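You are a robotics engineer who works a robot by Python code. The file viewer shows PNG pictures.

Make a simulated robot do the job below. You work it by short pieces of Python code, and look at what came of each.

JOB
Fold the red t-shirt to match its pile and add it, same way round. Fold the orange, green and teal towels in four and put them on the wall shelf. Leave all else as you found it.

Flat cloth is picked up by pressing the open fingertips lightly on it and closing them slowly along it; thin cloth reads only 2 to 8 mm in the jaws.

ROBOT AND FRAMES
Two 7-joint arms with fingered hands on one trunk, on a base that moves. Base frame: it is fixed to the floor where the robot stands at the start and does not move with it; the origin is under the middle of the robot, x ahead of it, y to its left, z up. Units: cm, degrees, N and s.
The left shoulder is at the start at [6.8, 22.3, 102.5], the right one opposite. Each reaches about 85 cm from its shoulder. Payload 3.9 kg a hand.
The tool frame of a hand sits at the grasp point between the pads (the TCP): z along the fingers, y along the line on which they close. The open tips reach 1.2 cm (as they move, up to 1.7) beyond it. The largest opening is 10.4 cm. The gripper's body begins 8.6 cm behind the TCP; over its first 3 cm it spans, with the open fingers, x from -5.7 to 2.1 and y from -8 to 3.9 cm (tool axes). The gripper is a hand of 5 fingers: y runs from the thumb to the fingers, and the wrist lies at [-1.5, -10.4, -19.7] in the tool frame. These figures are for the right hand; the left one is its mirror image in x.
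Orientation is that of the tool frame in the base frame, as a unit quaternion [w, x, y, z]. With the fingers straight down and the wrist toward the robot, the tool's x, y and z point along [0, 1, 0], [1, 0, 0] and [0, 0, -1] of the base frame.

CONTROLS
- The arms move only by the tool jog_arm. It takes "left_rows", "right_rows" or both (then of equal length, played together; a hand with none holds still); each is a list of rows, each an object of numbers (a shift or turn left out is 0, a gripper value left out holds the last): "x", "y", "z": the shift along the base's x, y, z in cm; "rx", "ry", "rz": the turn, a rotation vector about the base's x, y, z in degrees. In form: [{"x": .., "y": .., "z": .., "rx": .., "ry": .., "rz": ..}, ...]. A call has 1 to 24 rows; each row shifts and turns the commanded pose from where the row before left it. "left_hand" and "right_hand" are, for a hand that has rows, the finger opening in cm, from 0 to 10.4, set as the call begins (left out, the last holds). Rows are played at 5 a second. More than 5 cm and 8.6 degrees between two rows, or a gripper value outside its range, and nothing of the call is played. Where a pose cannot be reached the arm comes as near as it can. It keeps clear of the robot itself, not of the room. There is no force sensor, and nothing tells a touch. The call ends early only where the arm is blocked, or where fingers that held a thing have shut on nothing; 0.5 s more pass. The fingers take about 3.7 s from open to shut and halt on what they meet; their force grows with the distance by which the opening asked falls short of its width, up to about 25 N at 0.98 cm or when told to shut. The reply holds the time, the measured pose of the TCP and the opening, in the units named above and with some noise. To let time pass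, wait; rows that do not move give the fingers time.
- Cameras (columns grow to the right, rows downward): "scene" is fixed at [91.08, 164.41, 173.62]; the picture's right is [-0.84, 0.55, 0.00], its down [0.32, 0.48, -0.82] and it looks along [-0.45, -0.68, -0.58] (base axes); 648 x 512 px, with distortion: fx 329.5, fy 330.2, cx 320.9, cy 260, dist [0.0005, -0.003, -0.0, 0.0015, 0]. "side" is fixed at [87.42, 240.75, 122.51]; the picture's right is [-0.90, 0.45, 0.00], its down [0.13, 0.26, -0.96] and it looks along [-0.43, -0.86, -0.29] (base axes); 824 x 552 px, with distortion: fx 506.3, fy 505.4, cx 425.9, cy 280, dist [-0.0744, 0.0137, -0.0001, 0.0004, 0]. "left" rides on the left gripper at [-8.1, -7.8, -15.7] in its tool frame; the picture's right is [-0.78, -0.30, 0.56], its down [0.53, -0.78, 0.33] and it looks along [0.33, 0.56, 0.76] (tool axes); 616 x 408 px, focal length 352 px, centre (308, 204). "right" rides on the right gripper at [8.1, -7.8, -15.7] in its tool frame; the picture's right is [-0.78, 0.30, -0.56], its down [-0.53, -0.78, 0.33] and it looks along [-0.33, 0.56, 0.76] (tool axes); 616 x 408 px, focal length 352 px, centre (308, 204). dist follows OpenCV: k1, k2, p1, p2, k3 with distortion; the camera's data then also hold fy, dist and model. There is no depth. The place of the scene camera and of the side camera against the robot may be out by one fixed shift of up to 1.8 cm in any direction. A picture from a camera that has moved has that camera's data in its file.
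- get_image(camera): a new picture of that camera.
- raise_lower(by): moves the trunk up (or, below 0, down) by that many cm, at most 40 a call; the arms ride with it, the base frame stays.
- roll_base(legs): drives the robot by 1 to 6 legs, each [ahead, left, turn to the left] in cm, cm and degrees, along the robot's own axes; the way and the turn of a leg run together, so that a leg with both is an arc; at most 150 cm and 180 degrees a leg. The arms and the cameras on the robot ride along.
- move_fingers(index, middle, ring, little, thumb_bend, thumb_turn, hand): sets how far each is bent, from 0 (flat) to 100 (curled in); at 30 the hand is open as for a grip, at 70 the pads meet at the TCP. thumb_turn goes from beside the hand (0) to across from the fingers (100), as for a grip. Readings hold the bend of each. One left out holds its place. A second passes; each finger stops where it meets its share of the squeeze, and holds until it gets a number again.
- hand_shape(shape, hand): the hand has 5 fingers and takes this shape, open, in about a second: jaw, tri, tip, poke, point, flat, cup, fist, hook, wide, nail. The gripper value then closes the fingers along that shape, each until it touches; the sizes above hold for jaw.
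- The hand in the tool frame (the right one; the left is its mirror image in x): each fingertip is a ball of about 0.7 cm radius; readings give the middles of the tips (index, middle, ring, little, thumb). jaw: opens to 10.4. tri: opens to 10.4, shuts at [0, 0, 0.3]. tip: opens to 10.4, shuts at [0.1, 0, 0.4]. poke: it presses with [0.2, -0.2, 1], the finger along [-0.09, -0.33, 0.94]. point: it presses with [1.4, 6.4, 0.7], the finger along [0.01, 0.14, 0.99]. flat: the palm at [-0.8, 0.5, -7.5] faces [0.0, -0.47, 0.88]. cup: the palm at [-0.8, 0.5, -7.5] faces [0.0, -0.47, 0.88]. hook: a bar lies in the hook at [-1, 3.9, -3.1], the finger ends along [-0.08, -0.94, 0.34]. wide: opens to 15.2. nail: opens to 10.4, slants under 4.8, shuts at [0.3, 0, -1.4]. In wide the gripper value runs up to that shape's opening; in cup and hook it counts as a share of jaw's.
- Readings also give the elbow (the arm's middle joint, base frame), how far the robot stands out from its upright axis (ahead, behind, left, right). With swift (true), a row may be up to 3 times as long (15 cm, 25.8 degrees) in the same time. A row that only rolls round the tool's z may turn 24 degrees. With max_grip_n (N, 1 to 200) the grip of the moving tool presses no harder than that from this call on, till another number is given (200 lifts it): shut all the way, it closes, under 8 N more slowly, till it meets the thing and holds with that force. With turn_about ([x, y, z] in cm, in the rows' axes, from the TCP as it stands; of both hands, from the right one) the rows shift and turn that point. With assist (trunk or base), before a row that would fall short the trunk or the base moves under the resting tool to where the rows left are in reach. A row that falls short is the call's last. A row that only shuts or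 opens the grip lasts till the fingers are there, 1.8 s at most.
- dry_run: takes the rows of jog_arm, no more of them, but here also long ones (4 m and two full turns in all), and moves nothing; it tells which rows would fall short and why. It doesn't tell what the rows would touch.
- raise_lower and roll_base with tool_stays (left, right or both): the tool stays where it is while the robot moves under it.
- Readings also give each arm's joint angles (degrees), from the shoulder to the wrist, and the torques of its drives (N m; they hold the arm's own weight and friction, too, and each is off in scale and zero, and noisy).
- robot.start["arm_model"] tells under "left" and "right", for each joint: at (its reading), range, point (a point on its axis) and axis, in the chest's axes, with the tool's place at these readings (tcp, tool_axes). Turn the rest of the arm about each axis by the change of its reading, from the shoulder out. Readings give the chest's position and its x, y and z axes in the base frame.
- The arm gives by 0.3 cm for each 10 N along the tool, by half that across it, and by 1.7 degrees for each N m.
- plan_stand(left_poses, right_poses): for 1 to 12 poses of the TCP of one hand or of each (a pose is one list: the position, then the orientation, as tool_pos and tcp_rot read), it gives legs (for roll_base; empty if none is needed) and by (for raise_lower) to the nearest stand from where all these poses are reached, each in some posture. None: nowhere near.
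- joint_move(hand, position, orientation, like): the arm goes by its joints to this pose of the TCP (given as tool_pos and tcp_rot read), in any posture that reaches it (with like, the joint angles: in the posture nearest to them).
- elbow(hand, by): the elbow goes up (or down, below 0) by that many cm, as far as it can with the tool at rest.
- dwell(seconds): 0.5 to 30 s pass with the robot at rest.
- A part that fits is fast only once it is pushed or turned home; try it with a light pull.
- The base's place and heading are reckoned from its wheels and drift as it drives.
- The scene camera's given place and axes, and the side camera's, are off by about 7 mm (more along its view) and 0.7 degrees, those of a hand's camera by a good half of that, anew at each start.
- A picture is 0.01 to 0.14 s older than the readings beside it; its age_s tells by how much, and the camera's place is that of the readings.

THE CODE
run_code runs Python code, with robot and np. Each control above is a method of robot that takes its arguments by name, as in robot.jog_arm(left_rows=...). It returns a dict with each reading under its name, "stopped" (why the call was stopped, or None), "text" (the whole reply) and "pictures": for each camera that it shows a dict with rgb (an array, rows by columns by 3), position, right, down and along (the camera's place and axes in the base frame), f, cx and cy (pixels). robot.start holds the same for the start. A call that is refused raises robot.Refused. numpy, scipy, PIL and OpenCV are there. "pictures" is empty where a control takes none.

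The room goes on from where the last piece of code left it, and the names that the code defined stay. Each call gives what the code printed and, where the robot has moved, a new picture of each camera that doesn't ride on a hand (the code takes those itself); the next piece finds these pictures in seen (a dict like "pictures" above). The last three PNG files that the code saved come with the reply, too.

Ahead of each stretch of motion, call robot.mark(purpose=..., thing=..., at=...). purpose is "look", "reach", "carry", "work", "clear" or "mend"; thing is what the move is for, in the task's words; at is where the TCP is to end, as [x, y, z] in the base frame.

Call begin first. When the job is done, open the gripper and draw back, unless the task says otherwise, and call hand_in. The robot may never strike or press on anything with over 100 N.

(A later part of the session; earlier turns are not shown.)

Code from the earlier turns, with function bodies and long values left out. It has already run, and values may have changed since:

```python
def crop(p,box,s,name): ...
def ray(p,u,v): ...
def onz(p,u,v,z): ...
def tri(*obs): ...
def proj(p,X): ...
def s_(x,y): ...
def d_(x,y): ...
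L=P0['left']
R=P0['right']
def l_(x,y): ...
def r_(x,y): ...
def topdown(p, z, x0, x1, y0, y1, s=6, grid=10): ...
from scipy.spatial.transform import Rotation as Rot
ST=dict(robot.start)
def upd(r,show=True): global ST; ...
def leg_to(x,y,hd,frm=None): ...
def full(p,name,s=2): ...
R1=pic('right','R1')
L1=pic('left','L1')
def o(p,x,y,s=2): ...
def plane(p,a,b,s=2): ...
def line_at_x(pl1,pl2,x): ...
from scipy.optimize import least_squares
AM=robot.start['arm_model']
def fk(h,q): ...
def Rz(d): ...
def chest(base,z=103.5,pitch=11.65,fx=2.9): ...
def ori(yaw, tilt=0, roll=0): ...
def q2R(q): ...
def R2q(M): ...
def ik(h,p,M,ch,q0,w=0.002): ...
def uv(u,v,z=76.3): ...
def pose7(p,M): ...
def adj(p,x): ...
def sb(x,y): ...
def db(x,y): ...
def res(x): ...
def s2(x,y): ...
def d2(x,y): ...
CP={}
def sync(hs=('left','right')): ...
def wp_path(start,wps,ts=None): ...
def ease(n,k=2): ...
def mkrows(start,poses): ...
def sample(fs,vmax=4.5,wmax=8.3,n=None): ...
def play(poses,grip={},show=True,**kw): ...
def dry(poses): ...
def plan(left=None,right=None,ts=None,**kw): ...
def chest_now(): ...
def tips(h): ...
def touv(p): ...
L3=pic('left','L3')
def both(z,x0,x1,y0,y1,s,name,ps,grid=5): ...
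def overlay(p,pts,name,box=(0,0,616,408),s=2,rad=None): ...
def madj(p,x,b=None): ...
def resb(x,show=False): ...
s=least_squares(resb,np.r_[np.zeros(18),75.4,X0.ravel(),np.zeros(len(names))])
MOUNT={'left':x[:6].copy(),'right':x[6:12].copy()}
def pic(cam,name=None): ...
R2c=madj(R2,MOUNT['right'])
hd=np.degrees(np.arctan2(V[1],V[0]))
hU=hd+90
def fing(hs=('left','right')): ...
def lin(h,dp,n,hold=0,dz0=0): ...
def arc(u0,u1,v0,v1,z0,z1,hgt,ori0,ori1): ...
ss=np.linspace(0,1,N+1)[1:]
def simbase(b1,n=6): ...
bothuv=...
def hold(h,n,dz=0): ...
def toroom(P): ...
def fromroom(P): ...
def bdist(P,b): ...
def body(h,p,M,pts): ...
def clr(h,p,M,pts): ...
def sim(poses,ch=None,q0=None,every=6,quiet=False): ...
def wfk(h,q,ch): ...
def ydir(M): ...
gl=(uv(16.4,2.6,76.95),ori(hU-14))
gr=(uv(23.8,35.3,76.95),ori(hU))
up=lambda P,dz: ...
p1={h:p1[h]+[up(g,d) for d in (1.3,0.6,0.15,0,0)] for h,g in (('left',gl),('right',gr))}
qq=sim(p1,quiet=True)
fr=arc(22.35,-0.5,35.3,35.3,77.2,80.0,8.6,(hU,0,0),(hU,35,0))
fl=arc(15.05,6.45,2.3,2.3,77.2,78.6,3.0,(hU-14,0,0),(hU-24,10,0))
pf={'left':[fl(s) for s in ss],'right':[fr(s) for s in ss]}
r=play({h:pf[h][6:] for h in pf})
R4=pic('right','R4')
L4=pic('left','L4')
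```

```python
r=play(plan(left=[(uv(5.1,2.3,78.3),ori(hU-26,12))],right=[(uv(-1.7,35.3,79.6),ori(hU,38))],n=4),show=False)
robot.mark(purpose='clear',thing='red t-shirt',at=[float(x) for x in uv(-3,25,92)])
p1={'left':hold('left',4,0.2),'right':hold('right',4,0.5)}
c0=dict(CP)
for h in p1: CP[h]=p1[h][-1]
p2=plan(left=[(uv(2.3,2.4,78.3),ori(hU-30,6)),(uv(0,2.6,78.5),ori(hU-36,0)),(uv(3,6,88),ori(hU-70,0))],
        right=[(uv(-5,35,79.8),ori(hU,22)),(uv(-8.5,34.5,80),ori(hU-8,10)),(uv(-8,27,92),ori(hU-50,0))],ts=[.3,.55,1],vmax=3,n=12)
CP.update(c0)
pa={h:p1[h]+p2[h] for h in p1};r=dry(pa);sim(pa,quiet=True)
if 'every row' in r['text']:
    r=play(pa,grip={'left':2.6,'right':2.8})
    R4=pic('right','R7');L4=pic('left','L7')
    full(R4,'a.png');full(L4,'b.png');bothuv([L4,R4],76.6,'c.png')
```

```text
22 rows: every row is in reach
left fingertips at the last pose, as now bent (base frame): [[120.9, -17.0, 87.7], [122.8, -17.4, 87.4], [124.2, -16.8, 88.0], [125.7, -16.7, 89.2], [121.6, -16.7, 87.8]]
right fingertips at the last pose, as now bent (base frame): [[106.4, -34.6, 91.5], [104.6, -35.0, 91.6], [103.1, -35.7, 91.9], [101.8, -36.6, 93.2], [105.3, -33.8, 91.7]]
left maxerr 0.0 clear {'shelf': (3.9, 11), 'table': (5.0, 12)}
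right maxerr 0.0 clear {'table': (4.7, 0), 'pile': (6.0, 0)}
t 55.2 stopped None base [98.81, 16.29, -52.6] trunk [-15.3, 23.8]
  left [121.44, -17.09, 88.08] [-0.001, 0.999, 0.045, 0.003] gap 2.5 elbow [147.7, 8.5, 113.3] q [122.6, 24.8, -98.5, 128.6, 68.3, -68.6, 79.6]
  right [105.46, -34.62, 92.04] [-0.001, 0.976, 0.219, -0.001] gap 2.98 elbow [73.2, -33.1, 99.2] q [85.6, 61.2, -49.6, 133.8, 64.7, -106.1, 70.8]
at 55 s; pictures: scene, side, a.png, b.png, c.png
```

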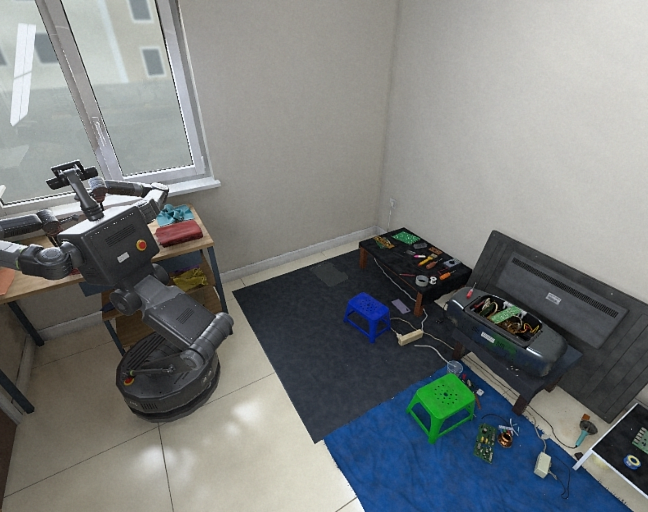

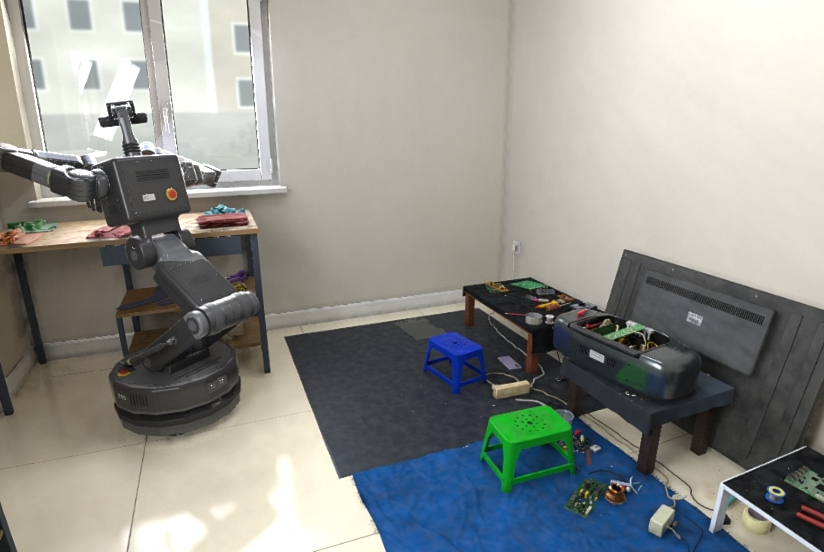

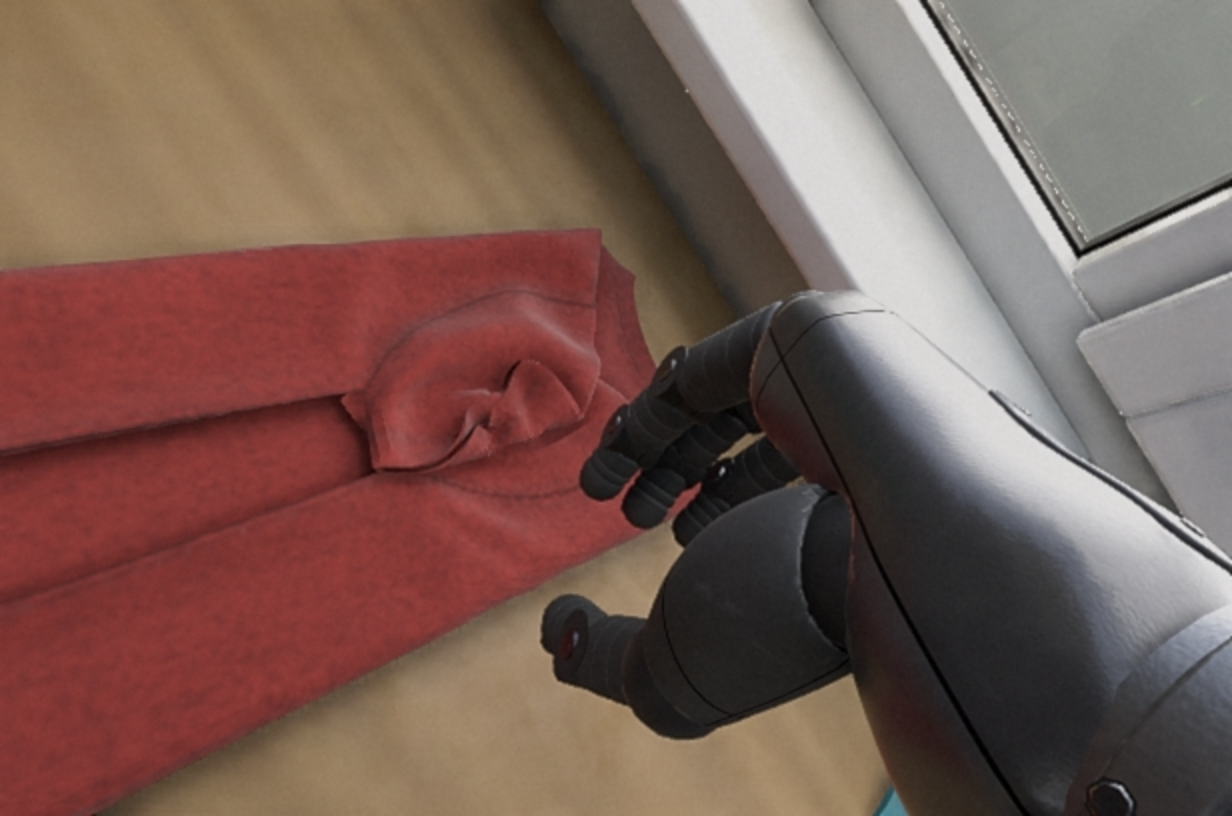

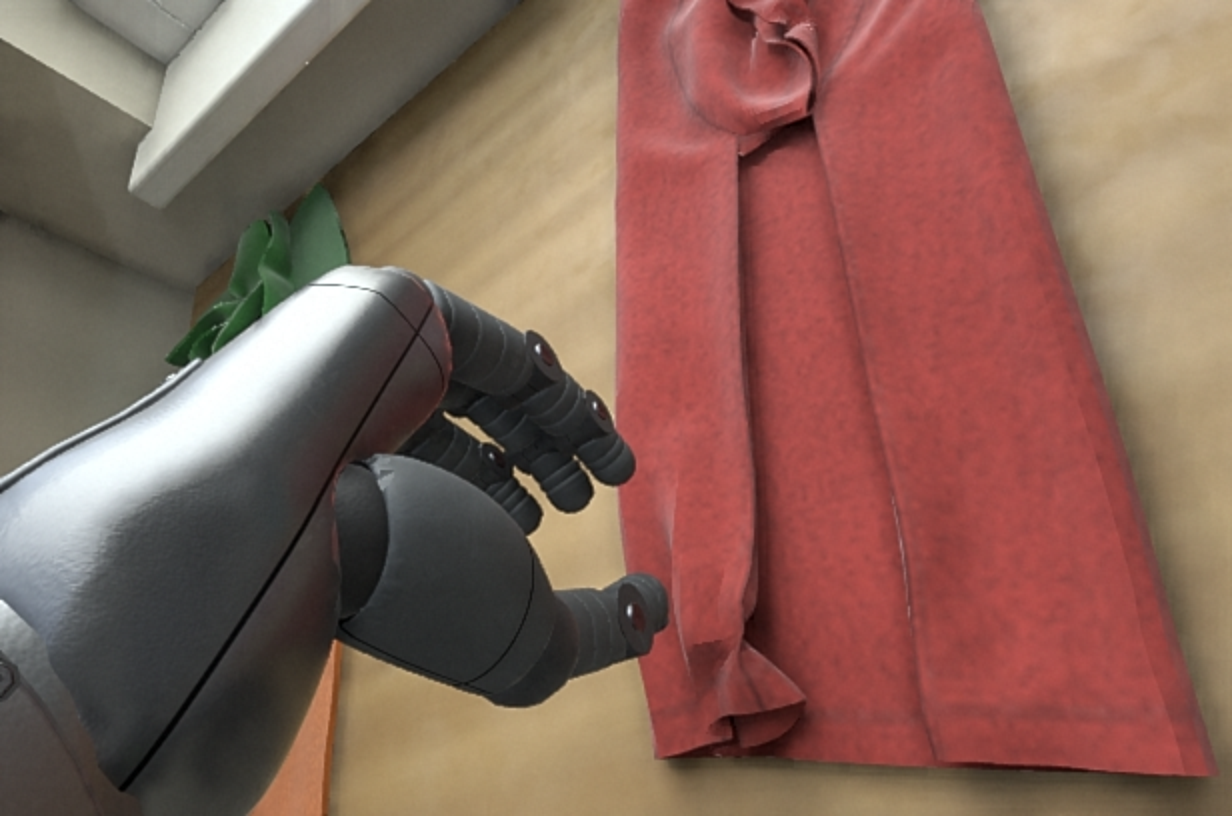

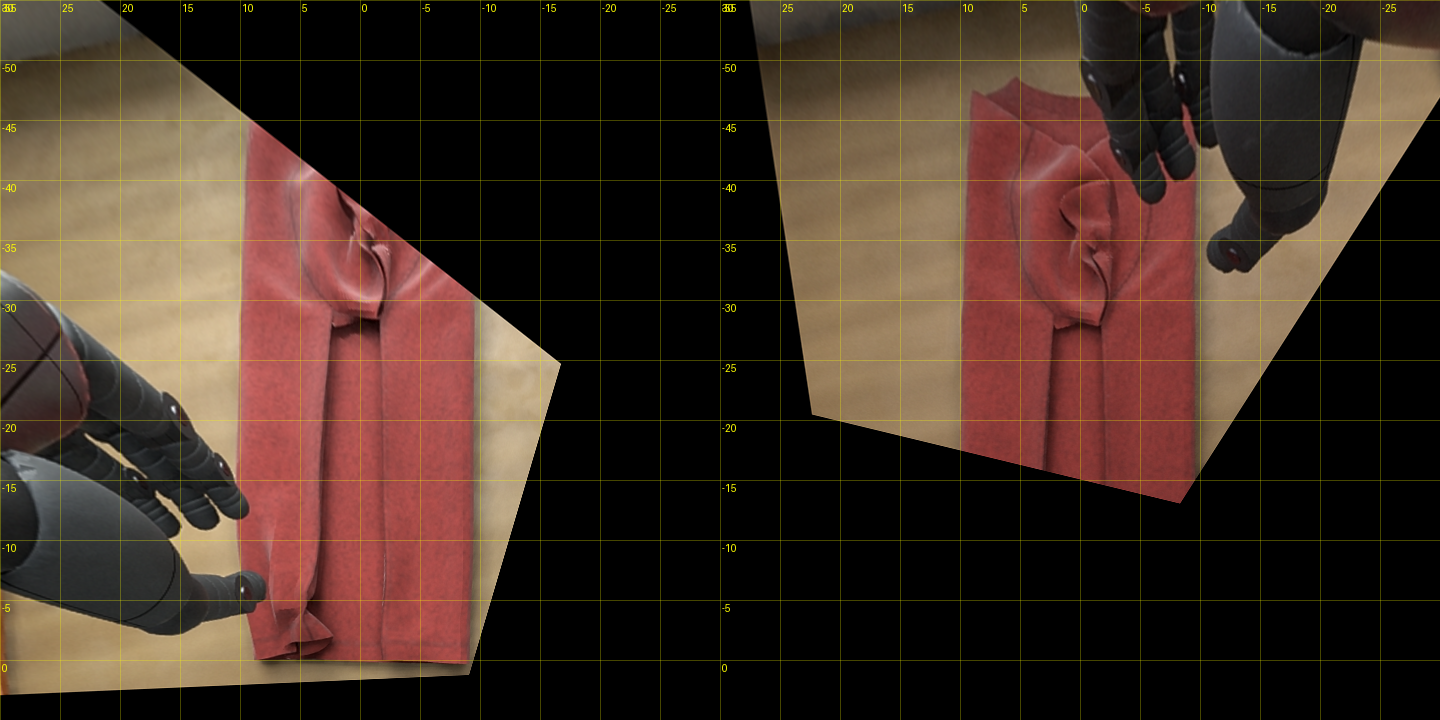

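```python
xb=s.x
def cal(p,h,i=None): return madj(p,MOUNT[h],{0:xb[12:15],1:xb[15:18],None:None}[i])
L0c,R0c,L1c,R1c,L3c=cal(L,'left',0),cal(R,'right',0),cal(L1,'left',1),cal(R1,'right',1),cal(L3,'left')
print('near fold corner',tri(o(R1c,365,487),o(L0c,822,227),o(L3c,278,88)))
print('near shoulder',tri(o(R1c,418,166),o(L0c,677,36),o(L1c,1097,42),o(L3c,360,222)))
print('far shoulder',tri(o(R1c,666,272),o(R0c,597,62),o(R2c,345,339)))
print('far fold corner',tri(o(R1c,655,552),o(R0c,485,212),o(R2c,588,650)))
print('far neck',tri(o(R1c,613,229),o(R0c,556,2),o(R2c,233,349)))
def selfclr(h,p,M,pts,ch):
    P,r=body(h,p,M,pts);P=P[9:];r=r[9:];Q=(P-ch[0])@ch[1]
    d=np.linalg.norm(np.maximum(0,np.maximum(np.array([-11,-16,-18])-Q,Q-np.array([11,16,8]))),axis=1)-r
    return float(d.min())
def evalpath(poses,b,q0,chkw={},step=2):
    ch=chest(b,**chkw);res={}
    for h in poses:
        q=np.array(q0[h],float);mn={};emax=0
        for p,M in poses[h][::step]+poses[h][-1:]:
            q,e,pts=ik(h,p,M,ch,q,0.01);emax=max(emax,e);c=clr(h,p,M,pts);c['self']=selfclr(h,p,M,pts,ch)
            for k,d in c.items(): mn[k]=min(mn.get(k,99),d)
        res[h]=(round(emax,1),{k:round(v,1) for k,v in mn.items() if v<6 and k!='table'},q.round(0).tolist())
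    return res
TI=30
hl=arc(7.0,7.0,2.6,45.3,77.3,80.3,17,(hd-TI,0,0),(hd-TI+5,22,0));hr=arc(-7.0,-7.0,2.6,45.3,77.3,80.3,17,(hd+TI,0,0),(hd+TI-5,22,0))
s22=np.linspace(0,1,23)
ph={'left':[hl(t) for t in s22],'right':[hr(t) for t in s22]}
q0={'left':[100,30,-90,120,80,-70,50],'right':[85,50,-60,125,70,-90,50]}
import time;t0=time.time()
for b in [(99,16,-53),(96,18,-70),(98,19,-80),(100,20,-75),(100,21,-85),(103,21,-90),(96,19,-85),(103,19,-70),(100,20,-95)]:
    print(b,evalpath(ph,b,q0))
print(time.time()-t0)
```

```text
near fold corner (array([ 59.6, -11.6,  79. ]), [0.05, 0.09, 0.05])
near shoulder (array([ 80.4, -11.3,  79. ]), [0.12, 0.25, 0.37, 0.15])
far shoulder (array([ 80.5, -31. ,  78.5]), [0.27, 0.16, 0.14])
far fold corner (array([ 59.1, -29.9,  78.6]), [0.09, 0.14, 0.09])
far neck (array([ 82.6, -25.9,  78.7]), [0.06, 0.2, 0.19])
(99, 16, -53) {'left': (5.2, {'shelf': 0.3, 'sill': -1.1}, [93.0, -21.0, -90.0, 21.0, 132.0, -36.0, -60.0]), 'right': (1.8, {'sill': 2.4, 'self': 0.8}, [104.0, 71.0, -108.0, 117.0, 21.0, -69.0, 94.0])}
(96, 18, -70) {'left': (0.9, {'shelf': -0.6, 'sill': -1.1}, [93.0, -9.0, -65.0, 7.0, 115.0, -47.0, -67.0]), 'right': (0.1, {'sill': 2.4, 'self': 3.9}, [95.0, 39.0, -95.0, 95.0, 24.0, -66.0, 86.0])}
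(98, 19, -80) {'left': (0.0, {'shelf': -2.8, 'sill': -1.1}, [89.0, 13.0, -72.0, 38.0, 108.0, -39.0, -46.0]), 'right': (0.0, {'sill': 2.4, 'self': 3.4}, [91.0, 26.0, -88.0, 84.0, 24.0, -61.0, 75.0])}
(100, 20, -75) {'left': (0.5, {'shelf': -2.4, 'sill': -1.1}, [93.0, -8.0, -65.0, 7.0, 113.0, -45.0, -64.0]), 'right': (0.0, {'sill': 2.4, 'self': 4.3}, [91.0, 36.0, -88.0, 90.0, 25.0, -60.0, 77.0])}
(100, 21, -85) {'left': (0.0, {'shelf': -3.7, 'sill': -1.1}, [89.0, 17.0, -72.0, 39.0, 107.0, -38.0, -43.0]), 'right': (0.0, {'sill': 2.4, 'pile': 4.6, 'self': 4.6}, [87.0, 19.0, -80.0, 75.0, 24.0, -56.0, 65.0])}
(103, 21, -90) {'left': (0.0, {'shelf': -4.6, 'sill': -1.1}, [88.0, 26.0, -76.0, 51.0, 101.0, -33.0, -30.0]), 'right': (0.0, {'sill': 2.4, 'pile': 2.9, 'self': 4.0}, [85.0, 15.0, -77.0, 72.0, 25.0, -54.0, 59.0])}
(96, 19, -85) {'left': (0.0, {'shelf': -2.5, 'sill': -1.1}, [88.0, 26.0, -74.0, 48.0, 109.0, -37.0, -42.0]), 'right': (0.0, {'sill': 2.4, 'pile': 5.6, 'self': 3.0}, [89.0, 15.0, -85.0, 76.0, 24.0, -60.0, 71.0])}
(103, 19, -70) {'left': (1.3, {'shelf': -3.2, 'sill': -1.1}, [92.0, -16.0, -65.0, 7.0, 110.0, -42.0, -61.0]), 'right': (0.1, {'sill': 2.4, 'self': 2.4}, [93.0, 50.0, -93.0, 100.0, 24.0, -60.0, 81.0])}
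(100, 20, -95) {'left': (0.2, {'shelf': -4.4, 'sill': -1.1}, [87.0, 40.0, -77.0, 62.0, 101.0, -32.0, -27.0]), 'right': (0.0, {'sill': 2.4, 'pile': 3.0, 'self': 2.3}, [85.0, 4.0, -76.0, 64.0, 23.0, -53.0, 57.0])}
3.210238456726074
at 55 s; pictures: none, as the robot has not moved
```

```python
def pathposes(start,wps,n=24,ts=None):
    f=wp_path(start,wps,ts);return [f(t) for t in np.linspace(0,1,n)]
def hemfold(sg,TI=30,vend=37):
    y=hd-sg*TI
    return pathposes((uv(sg*7,2.6,77.3),ori(y)),[(uv(sg*7,4,89),ori(y)),(uv(sg*7,9,100),ori(y)),(uv(sg*7,18,98),ori(y)),(uv(sg*7,29,89),ori(y)),(uv(sg*7,vend,80.3),ori(y))])
def foldlift(sg,TI=40):
    y=hd-sg*TI
    return pathposes((uv(sg*7.3,19,77.3),ori(y)),[(uv(sg*7.3-1,22,90),ori(y-5)),(uv(sg*7.3-8,24,103),ori(y-20))],12)
ph={'left':hemfold(1),'right':hemfold(-1)};pl={'left':foldlift(1),'right':foldlift(-1)}
for b in [(96,22,-70),(96,24,-75),(98,24,-80),(100,24,-70),(100,26,-80),(103,27,-80),(100,24,-90),(105,28,-90),(110,31,-90),(93,21,-75)]:
    e=evalpath(ph,b,q0);print(b,{h:e[h][:2] for h in e},{h:v[:2] for h,v in evalpath(pl,b,{h:e[h][2] for h in e}).items()})
```

```text
(96, 22, -70) {'left': (1.8, {'shelf': 1.3, 'sill': 5.0}), 'right': (0.0, {})} {'left': (0.0, {'shelf': 1.5}), 'right': (0.0, {})}
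(96, 24, -75) {'left': (1.7, {'shelf': 1.3, 'sill': 5.0}), 'right': (0.0, {'pile': 4.8})} {'left': (0.0, {'shelf': 1.4}), 'right': (0.0, {})}
(98, 24, -80) {'left': (0.1, {'shelf': -0.5, 'sill': 5.0}), 'right': (0.0, {'pile': 3.2})} {'left': (0.0, {'shelf': -0.7}), 'right': (0.0, {})}
(100, 24, -70) {'left': (3.2, {'shelf': 0.6, 'sill': 5.0}), 'right': (0.0, {})} {'left': (0.0, {'shelf': 0.7}), 'right': (0.0, {})}
(100, 26, -80) {'left': (1.5, {'shelf': -0.4, 'sill': 5.0}), 'right': (0.0, {'pile': 2.9})} {'left': (0.0, {'shelf': -0.5}), 'right': (0.0, {})}
(103, 27, -80) {'left': (2.3, {'shelf': -1.0, 'sill': 5.0}), 'right': (0.0, {'pile': 2.7})} {'left': (0.0, {'shelf': -1.2}), 'right': (0.0, {})}
(100, 24, -90) {'left': (0.0, {'shelf': -3.5, 'sill': 5.0}), 'right': (0.0, {'pile': 3.3})} {'left': (0.0, {'shelf': -3.4}), 'right': (0.0, {'pile': 5.8})}
(105, 28, -90) {'left': (0.1, {'shelf': -3.6, 'sill': 5.0}), 'right': (0.0, {'pile': 3.4})} {'left': (0.0, {'shelf': -3.5}), 'right': (0.0, {'pile': 4.3})}
(110, 31, -90) {'left': (2.6, {'shelf': -3.5, 'sill': 5.0}), 'right': (0.0, {'pile': 4.8})} {'left': (0.0, {'shelf': -3.6}), 'right': (0.0, {'pile': 5.3})}
(93, 21, -75) {'left': (0.0, {'shelf': 1.4, 'sill': 5.0}), 'right': (0.0, {})} {'left': (0.0, {'shelf': 1.5}), 'right': (0.0, {})}
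at 55 s; pictures: none, as the robot has not moved
```

```python
def hemfold(sg,y,vend=36.5,u=6.9):
    return pathposes((uv(sg*u,2.6,77.3),ori(y)),[(uv(sg*u,4,89),ori(y)),(uv(sg*u,9,100),ori(y)),(uv(sg*u,18,98),ori(y)),(uv(sg*u,29,89),ori(y)),(uv(sg*u,vend,80.3),ori(y))])
def foldlift(sg,y):
    return pathposes((uv(sg*7.3,19,77.3),ori(y)),[(uv(sg*7.3-3,22,90),ori(y-5)),(uv(sg*7.3-12,24,103),ori(y-20))],12)
for yl,yr in ((hd,hd+60),(hd+10,hd+70)):
  ph={'left':hemfold(1,yl),'right':hemfold(-1,yr)};pl={'left':foldlift(1,yl),'right':foldlift(-1,yr)}
  for b in [(96,22,-70),(94,22,-75),(97,23,-75),(99,22,-65),(100,24,-75),(99,20,-60)]:
    e=evalpath(ph,b,q0);print(b,{h:e[h][:2] for h in e},{h:v[:2] for h,v in evalpath(pl,b,{h:e[h][2] for h in e}).items()})
```

```text
(96, 22, -70) {'left': (0.0, {'shelf': 2.7}), 'right': (0.0, {'pile': 2.5})} {'left': (0.0, {'shelf': 3.1}), 'right': (0.0, {'pile': 0.4})}
(94, 22, -75) {'left': (0.0, {'shelf': 2.3}), 'right': (0.0, {'pile': 3.1})} {'left': (0.0, {'shelf': 2.9}), 'right': (0.0, {'pile': 0.4})}
(97, 23, -75) {'left': (0.0, {'shelf': 1.3}), 'right': (0.0, {'pile': 2.8})} {'left': (0.0, {'shelf': 1.8}), 'right': (0.0, {'pile': 0.7})}
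(99, 22, -65) {'left': (0.1, {'shelf': 2.8}), 'right': (0.0, {'pile': 2.0})} {'left': (0.0, {'shelf': 3.0}), 'right': (0.0, {'pile': 1.9})}
(100, 24, -75) {'left': (0.0, {'shelf': 0.5}), 'right': (0.0, {'pile': 2.6})} {'left': (0.0, {'shelf': 0.8}), 'right': (0.0, {'pile': 0.9})}
(99, 20, -60) {'left': (0.3, {'shelf': 3.0}), 'right': (1.5, {'pile': 2.1, 'self': 4.5})} {'left': (0.0, {'shelf': 3.0}), 'right': (0.0, {'pile': 4.0})}
(96, 22, -70) {'left': (0.0, {'shelf': 2.8}), 'right': (0.0, {'pile': 2.7})} {'left': (0.0, {'shelf': 3.1}), 'right': (0.0, {'pile': 0.7})}
(94, 22, -75) {'left': (0.0, {'shelf': 2.3}), 'right': (0.0, {'pile': 3.1})} {'left': (0.0, {'shelf': 2.9}), 'right': (0.0, {'pile': 0.7})}
(97, 23, -75) {'left': (0.0, {'shelf': 1.3}), 'right': (0.0, {'pile': 2.9})} {'left': (0.0, {'shelf': 1.7}), 'right': (0.0, {'pile': 1.0})}
(99, 22, -65) {'left': (0.0, {'shelf': 3.0}), 'right': (0.0, {'pile': 2.4})} {'left': (0.0, {'shelf': 3.0}), 'right': (0.0, {'pile': 1.3})}
(100, 24, -75) {'left': (0.0, {'shelf': 0.5}), 'right': (0.0, {'pile': 2.8})} {'left': (0.0, {'shelf': 0.8}), 'right': (0.0, {'pile': 1.4})}
(99, 20, -60) {'left': (0.0, {'shelf': 3.2}), 'right': (1.7, {'pile': 2.1, 'self': 5.4})} {'left': (0.0, {'shelf': 3.3}), 'right': (0.0, {'pile': 1.0})}
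at 55 s; pictures: none, as the robot has not moved
```

```python
def ride(P,b0,b1):
    M=Rz(b1[2]-b0[2]);return (M@(P[0]-np.r_[b0[:2],0])+np.r_[b1[:2],0],M@P[1])
def ik_elbow(h,p,M,ch,q,dz):
    cp,cR=ch;z0=wfk(h,q,ch)[2][3][2];rg=np.array(AM[h]['range'])
    for t in np.linspace(0,1,5)[1:]:
        def f(x):
            a,b,pts=wfk(h,x,ch);return np.r_[a-p,Rot.from_matrix(b@M.T).as_rotvec()*30,0.3*(pts[3][2]-z0-dz*t)]
        q=least_squares(f,np.clip(q,rg[:,0]+2.1,rg[:,1]-2.1),bounds=(rg[:,0]+2,rg[:,1]-2),max_nfev=40).x
    return q
b0=np.array(ST['robot x, y, heading'])
yl,yr=hd+3,hd+62
ph={'left':hemfold(1,yl),'right':hemfold(-1,yr)};pl={'left':foldlift(1,yl),'right':foldlift(-1,yr)}
for dzl,dzr in ((0,0),(8,0),(8,10),(14,10)):
  qs={'left':ik_elbow('left',*CP['left'],chest_now(),np.array(ST['left_joint angles']),dzl),'right':ik_elbow('right',*CP['right'],chest_now(),np.array(ST['right_joint angles']),dzr)}
  for b in [(96,22,-70),(98,22,-66),(100,24,-75)]:
    ap={h:pathposes(ride(CP[h],b0,b),[up(ph[h][0],5),ph[h][0]],10) for h in CP}
    e0=evalpath(ap,b,qs);e=evalpath(ph,b,{h:e0[h][2] for h in e0});print(dzl,dzr,b,{h:e0[h][:2] for h in e},{h:e[h] for h in e},{h:v[:2] for h,v in evalpath(pl,b,{h:e[h][2] for h in e}).items()})
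```

```text
0 0 (96, 22, -70) {'left': (0.0, {'shelf': 5.8}), 'right': (0.0, {'pile': 5.9})} {'left': (0.0, {'shelf': 3.4}, [102.0, -0.0, -98.0, 38.0, 91.0, -49.0, 8.0]), 'right': (0.0, {'pile': 5.8}, [82.0, 35.0, -63.0, 84.0, 62.0, -67.0, 16.0])} {'left': (0.0, {'shelf': 3.0}), 'right': (0.0, {'pile': 3.2})}
0 0 (98, 22, -66) {'left': (0.0, {}), 'right': (0.0, {'pile': 5.6})} {'left': (0.0, {'shelf': 3.7}, [100.0, -13.0, -95.0, 23.0, 94.0, -50.0, 1.0]), 'right': (0.0, {'pile': 5.4}, [79.0, 45.0, -60.0, 90.0, 63.0, -67.0, 17.0])} {'left': (0.0, {'shelf': 3.0}), 'right': (0.0, {'pile': 3.5})}
0 0 (100, 24, -75) {'left': (0.0, {'shelf': 3.8}), 'right': (0.0, {'pile': 4.5})} {'left': (0.0, {'shelf': 1.1}, [102.0, 1.0, -98.0, 38.0, 88.0, -49.0, 13.0]), 'right': (0.0, {'pile': 4.4}, [82.0, 30.0, -60.0, 76.0, 64.0, -67.0, 7.0])} {'left': (0.0, {'shelf': 1.2}), 'right': (0.0, {'pile': 2.4})}
8 0 (96, 22, -70) {'left': (0.0, {}), 'right': (0.0, {'pile': 5.9})} {'left': (0.0, {'shelf': 5.4}, [106.0, -2.0, -112.0, 38.0, 107.0, -43.0, 7.0]), 'right': (0.0, {'pile': 5.8}, [82.0, 35.0, -63.0, 84.0, 62.0, -67.0, 16.0])} {'left': (0.1, {'shelf': 3.0}), 'right': (0.0, {'pile': 3.2})}
8 0 (98, 22, -66) {'left': (0.0, {}), 'right': (0.0, {'pile': 5.6})} {'left': (0.0, {'shelf': 5.8}, [103.0, -13.0, -109.0, 23.0, 108.0, -47.0, 0.0]), 'right': (0.0, {'pile': 5.4}, [79.0, 45.0, -60.0, 90.0, 63.0, -67.0, 17.0])} {'left': (0.1, {'shelf': 2.7}), 'right': (0.0, {'pile': 3.5})}
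8 0 (100, 24, -75) {'left': (0.0, {}), 'right': (0.0, {'pile': 4.5})} {'left': (0.0, {'shelf': 3.2}, [106.0, -0.0, -112.0, 38.0, 103.0, -44.0, 13.0]), 'right': (0.0, {'pile': 4.4}, [82.0, 30.0, -60.0, 76.0, 64.0, -67.0, 7.0])} {'left': (0.1, {'shelf': 1.0}), 'right': (0.0, {'pile': 2.4})}
8 10 (96, 22, -70) {'left': (0.0, {}), 'right': (0.0, {})} {'left': (0.0, {'shelf': 5.4}, [106.0, -2.0, -112.0, 38.0, 107.0, -43.0, 7.0]), 'right': (0.0, {}, [102.0, 38.0, -95.0, 84.0, 77.0, -50.0, 24.0])} {'left': (0.1, {'shelf': 3.0}), 'right': (0.0, {})}
8 10 (98, 22, -66) {'left': (0.0, {}), 'right': (0.0, {})} {'left': (0.0, {'shelf': 5.8}, [103.0, -13.0, -109.0, 23.0, 108.0, -47.0, 0.0]), 'right': (0.0, {}, [103.0, 48.0, -97.0, 90.0, 77.0, -50.0, 24.0])} {'left': (0.1, {'shelf': 2.7}), 'right': (0.0, {})}
8 10 (100, 24, -75) {'left': (0.0, {}), 'right': (0.0, {})} {'left': (0.0, {'shelf': 3.2}, [106.0, -0.0, -112.0, 38.0, 103.0, -44.0, 13.0]), 'right': (0.0, {}, [101.0, 34.0, -94.0, 76.0, 83.0, -49.0, 12.0])} {'left': (0.1, {'shelf': 1.0}), 'right': (0.0, {})}
14 10 (96, 22, -70) {'left': (0.0, {}), 'right': (0.0, {})} {'left': (0.0, {}, [108.0, -3.0, -119.0, 38.0, 114.0, -41.0, 6.0]), 'right': (0.0, {}, [102.0, 38.0, -95.0, 84.0, 77.0, -50.0, 24.0])} {'left': (0.1, {'shelf': 3.1}), 'right': (0.0, {})}
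14 10 (98, 22, -66) {'left': (0.0, {}), 'right': (0.0, {})} {'left': (0.0, {}, [105.0, -14.0, -117.0, 23.0, 118.0, -45.0, -1.0]), 'right': (0.0, {}, [103.0, 48.0, -97.0, 90.0, 77.0, -50.0, 24.0])} {'left': (0.1, {'shelf': 3.0}), 'right': (0.0, {})}
14 10 (100, 24, -75) {'left': (0.0, {}), 'right': (0.0, {})} {'left': (0.0, {'shelf': 4.8}, [109.0, -2.0, -120.0, 38.0, 112.0, -41.0, 11.0]), 'right': (0.0, {}, [101.0, 34.0, -94.0, 76.0, 83.0, -49.0, 12.0])} {'left': (0.1, {'shelf': 1.3}), 'right': (0.0, {})}
at 55 s; pictures: none, as the robot has not moved
```

```python
robot.mark(purpose='reach',thing='red t-shirt',at=[float(x) for x in uv(6.8,1.5,77)])
r=upd(robot.roll_base(legs=[leg_to(95.5,21.5,-70)],tool_stays='both'));sync()
yl,yr=hd+3,hd+62
gl=(uv(6.6,1.5,76.95),ori(yl));gr=(uv(-7.6,1.6,76.95),ori(yr))
pa=plan(left=[up(gl,8),up(gl,4)],right=[(uv(-9,8,86),ori(yr)),up(gr,4)],ts=[.55,1],vmax=4)
r=dry(pa);sim(pa,quiet=True)
if 'every row' in r['text']:
    r=play(pa,grip={'left':3.0,'right':3.0})
    R4=pic('right');L4=pic('left')
    full(R4,'a.png');full(L4,'b.png');bothuv([L4,R4],76.4,'c.png',box=(-15,15,-8,22),s=22)
```

```text
t 58.4 stopped None base [95.48, 21.77, -69.7] trunk [-15.3, 23.9]
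  left [121.86, -16.81, 87.98] [0.0, 0.999, 0.051, 0.002] gap 2.5 elbow [147.9, 9.5, 111.0] q [123.6, 46.8, -102.3, 132.1, 67.4, -71.6, 76.5]
  right [106.1, -34.49, 92.07] [-0.002, 0.975, 0.223, -0.001] gap 2.98 elbow [72.9, -25.2, 98.8] q [92.2, 30.8, -60.3, 106.2, 54.7, -98.4, 57.0]
13 rows: every row is in reach
left fingertips at the last pose, as now bent (base frame): [[125.0, -15.4, 80.6], [126.7, -15.8, 80.6], [128.4, -16.1, 81.0], [129.7, -16.7, 82.2], [126.5, -11.5, 80.7]]
right fingertips at the last pose, as now bent (base frame): [[114.2, -11.1, 80.5], [113.1, -12.3, 80.5], [112.0, -13.7, 80.8], [111.1, -14.9, 82.2], [110.6, -8.6, 80.6]]
left maxerr 0.0 clear {'table': (7.4, 12)}
right maxerr 0.0 clear {'table': (7.5, 12), 'pile': (4.7, 12)}
t 62.2 stopped None base [95.48, 21.77, -69.7] trunk [-15.3, 23.9]
  left [126.05, -13.58, 80.97] [-0.001, 0.995, -0.101, 0.0] gap 2.84 elbow [151.2, 17.0, 105.7] q [115.5, 62.6, -109.1, 134.5, 61.7, -53.9, 50.2]
  right [112.27, -10.18, 80.95] [0.0, 0.915, 0.404, -0.001] gap 3.14 elbow [81.9, -24.0, 92.8] q [83.8, 14.6, -79.7, 133.8, 42.9, -102.1, 79.5]
at 62 s; pictures: scene, side, a.png, b.png, c.png
```

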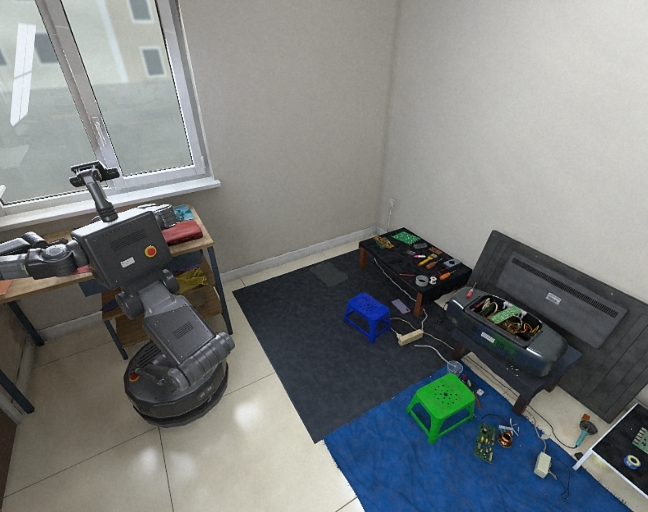

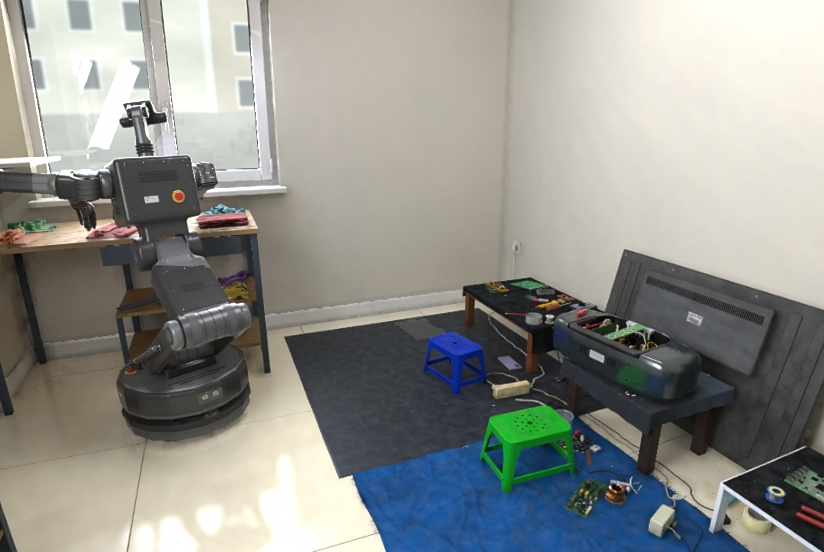

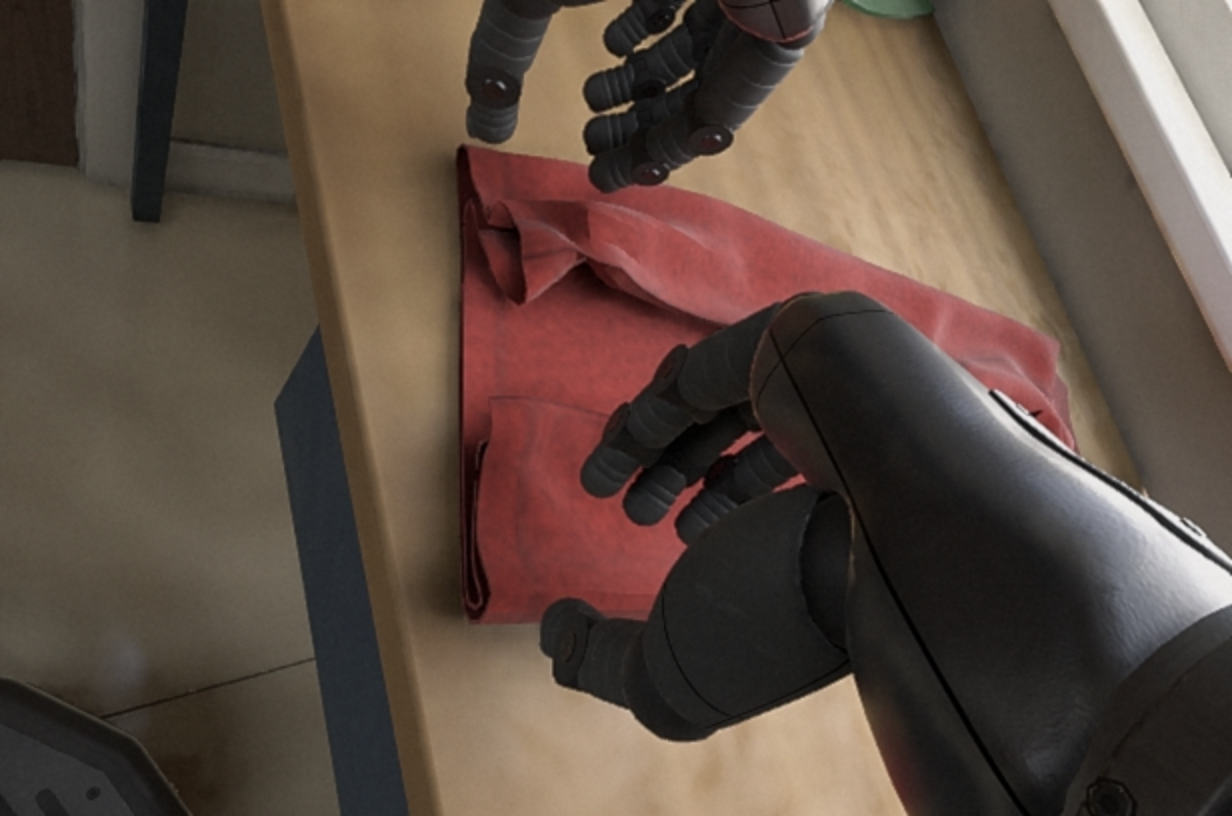

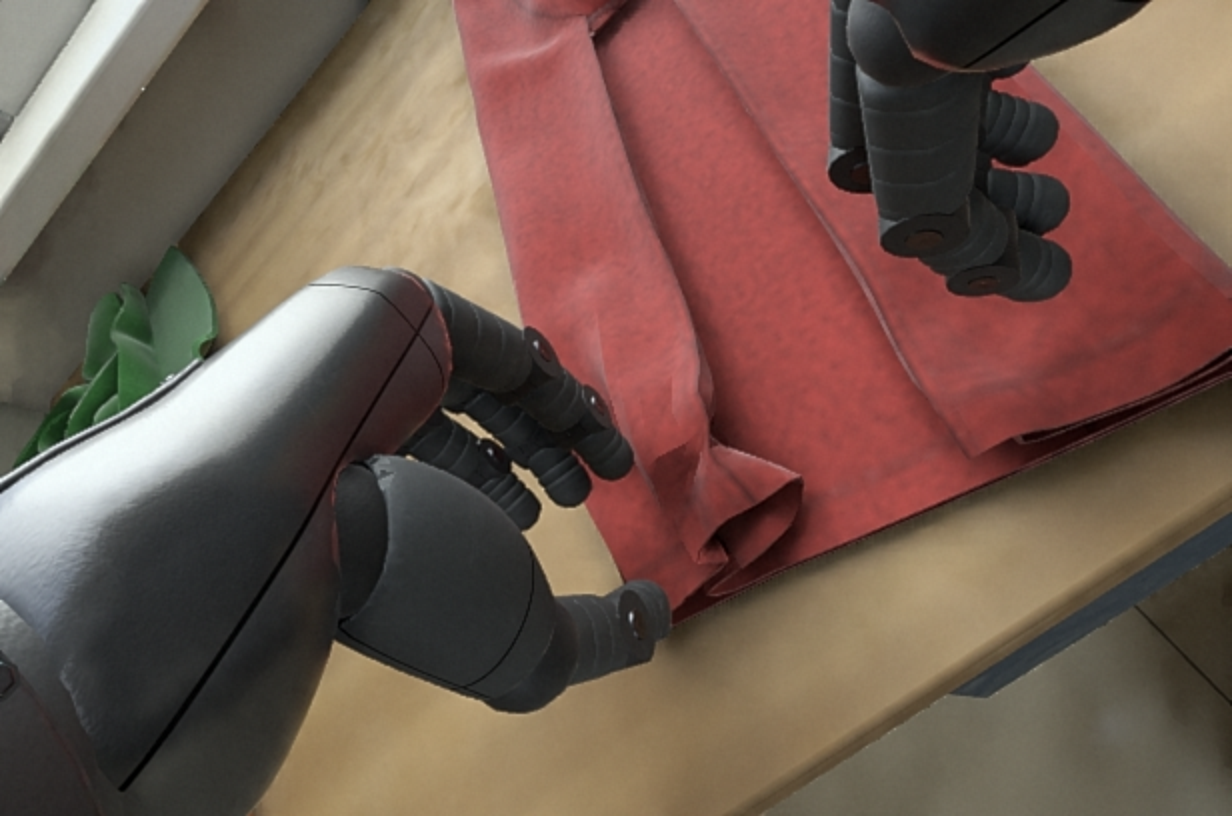

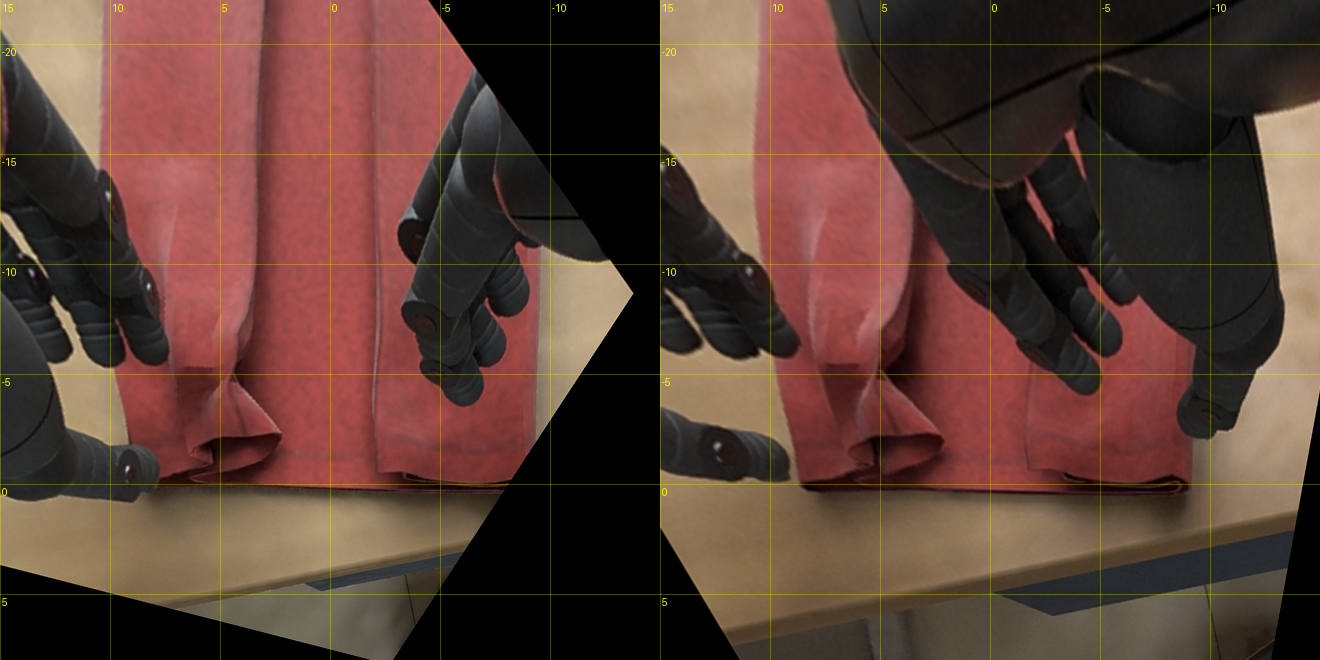

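```python
def descend(G,show=True):
    pa={}
    for h,g in G.items():
        f=wp_path(CP[h],[up(g,1.2)]);pa[h]=[f(t) for t in (.35,.75,1)]+[up(g,d) for d in (.5,.1,0)]
    return play(pa,show=show)
gl=(uv(6.7,1.2,77.0),ori(yl,5));gr=(uv(-7.8,2.0,77.0),ori(yr,5))
descend({'left':gl,'right':gr},False);fing()
robot.mark(purpose='work',thing='red t-shirt',at=[float(x) for x in uv(6.9,36.5,80)])
r=play({'left':lin('left',ydir(gl[1])*1.25,5,3),'right':lin('right',ydir(gr[1])*1.3,5,3)},grip={'left':0,'right':0},show=False,max_grip_n=10);fing()
R4=pic('right');L4=pic('left')
full(R4,'a.png');full(L4,'b.png')
```

```text
left cmd [126.3  -13.32  77.  ] meas [126.17, -13.34, 77.42] gap 3.08 [[-0.6, 2.19, 0.47], [1.04, 2.17, 0.4], [2.85, 2.21, 0.0], [4.17, 2.48, -1.18], [-0.02, -2.31, 0.32]] [59.0, 58.0, 58.0, 59.0, 58.0, 100.0] [8.77, -2.58, 2.31, -0.29, 0.03, -0.17, 0.21]
right cmd [112.07 -10.43  77.  ] meas [111.92, -10.36, 77.33] gap 2.96 [[0.56, 2.24, 0.36], [-1.05, 2.18, 0.42], [-2.86, 2.27, 0.09], [-4.36, 2.55, -1.29], [-0.04, -2.14, 0.36]] [58.0, 59.0, 59.0, 59.0, 59.0, 100.0] [9.74, -0.35, 3.86, 0.86, 0.01, -0.16, -0.11]
left cmd [126.05 -14.54  77.  ] meas [125.9, -14.67, 77.51] gap 0.0 [[-0.7, 0.58, 0.46], [1.17, 0.36, 0.45], [2.81, -0.1, 0.0], [4.21, 0.32, -1.17], [-0.01, -0.94, 0.41]] [68.0, 71.0, 72.0, 72.0, 70.0, 100.0] [8.33, -1.71, 1.91, -0.02, 0.38, -0.51, 0.21]
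right cmd [113.03 -11.31  77.  ] meas [112.91, -11.34, 77.33] gap 0.0 [[0.62, 0.36, 0.4], [-1.18, 0.36, 0.37], [-2.75, 0.04, 0.05], [-4.29, 0.28, -1.2], [-0.07, -1.15, 0.37]] [70.0, 71.0, 72.0, 72.0, 70.0, 100.0] [9.05, 0.08, 3.68, 1.25, 0.08, 0.01, -0.05]
at 66 s; pictures: scene, side, a.png, b.png
```

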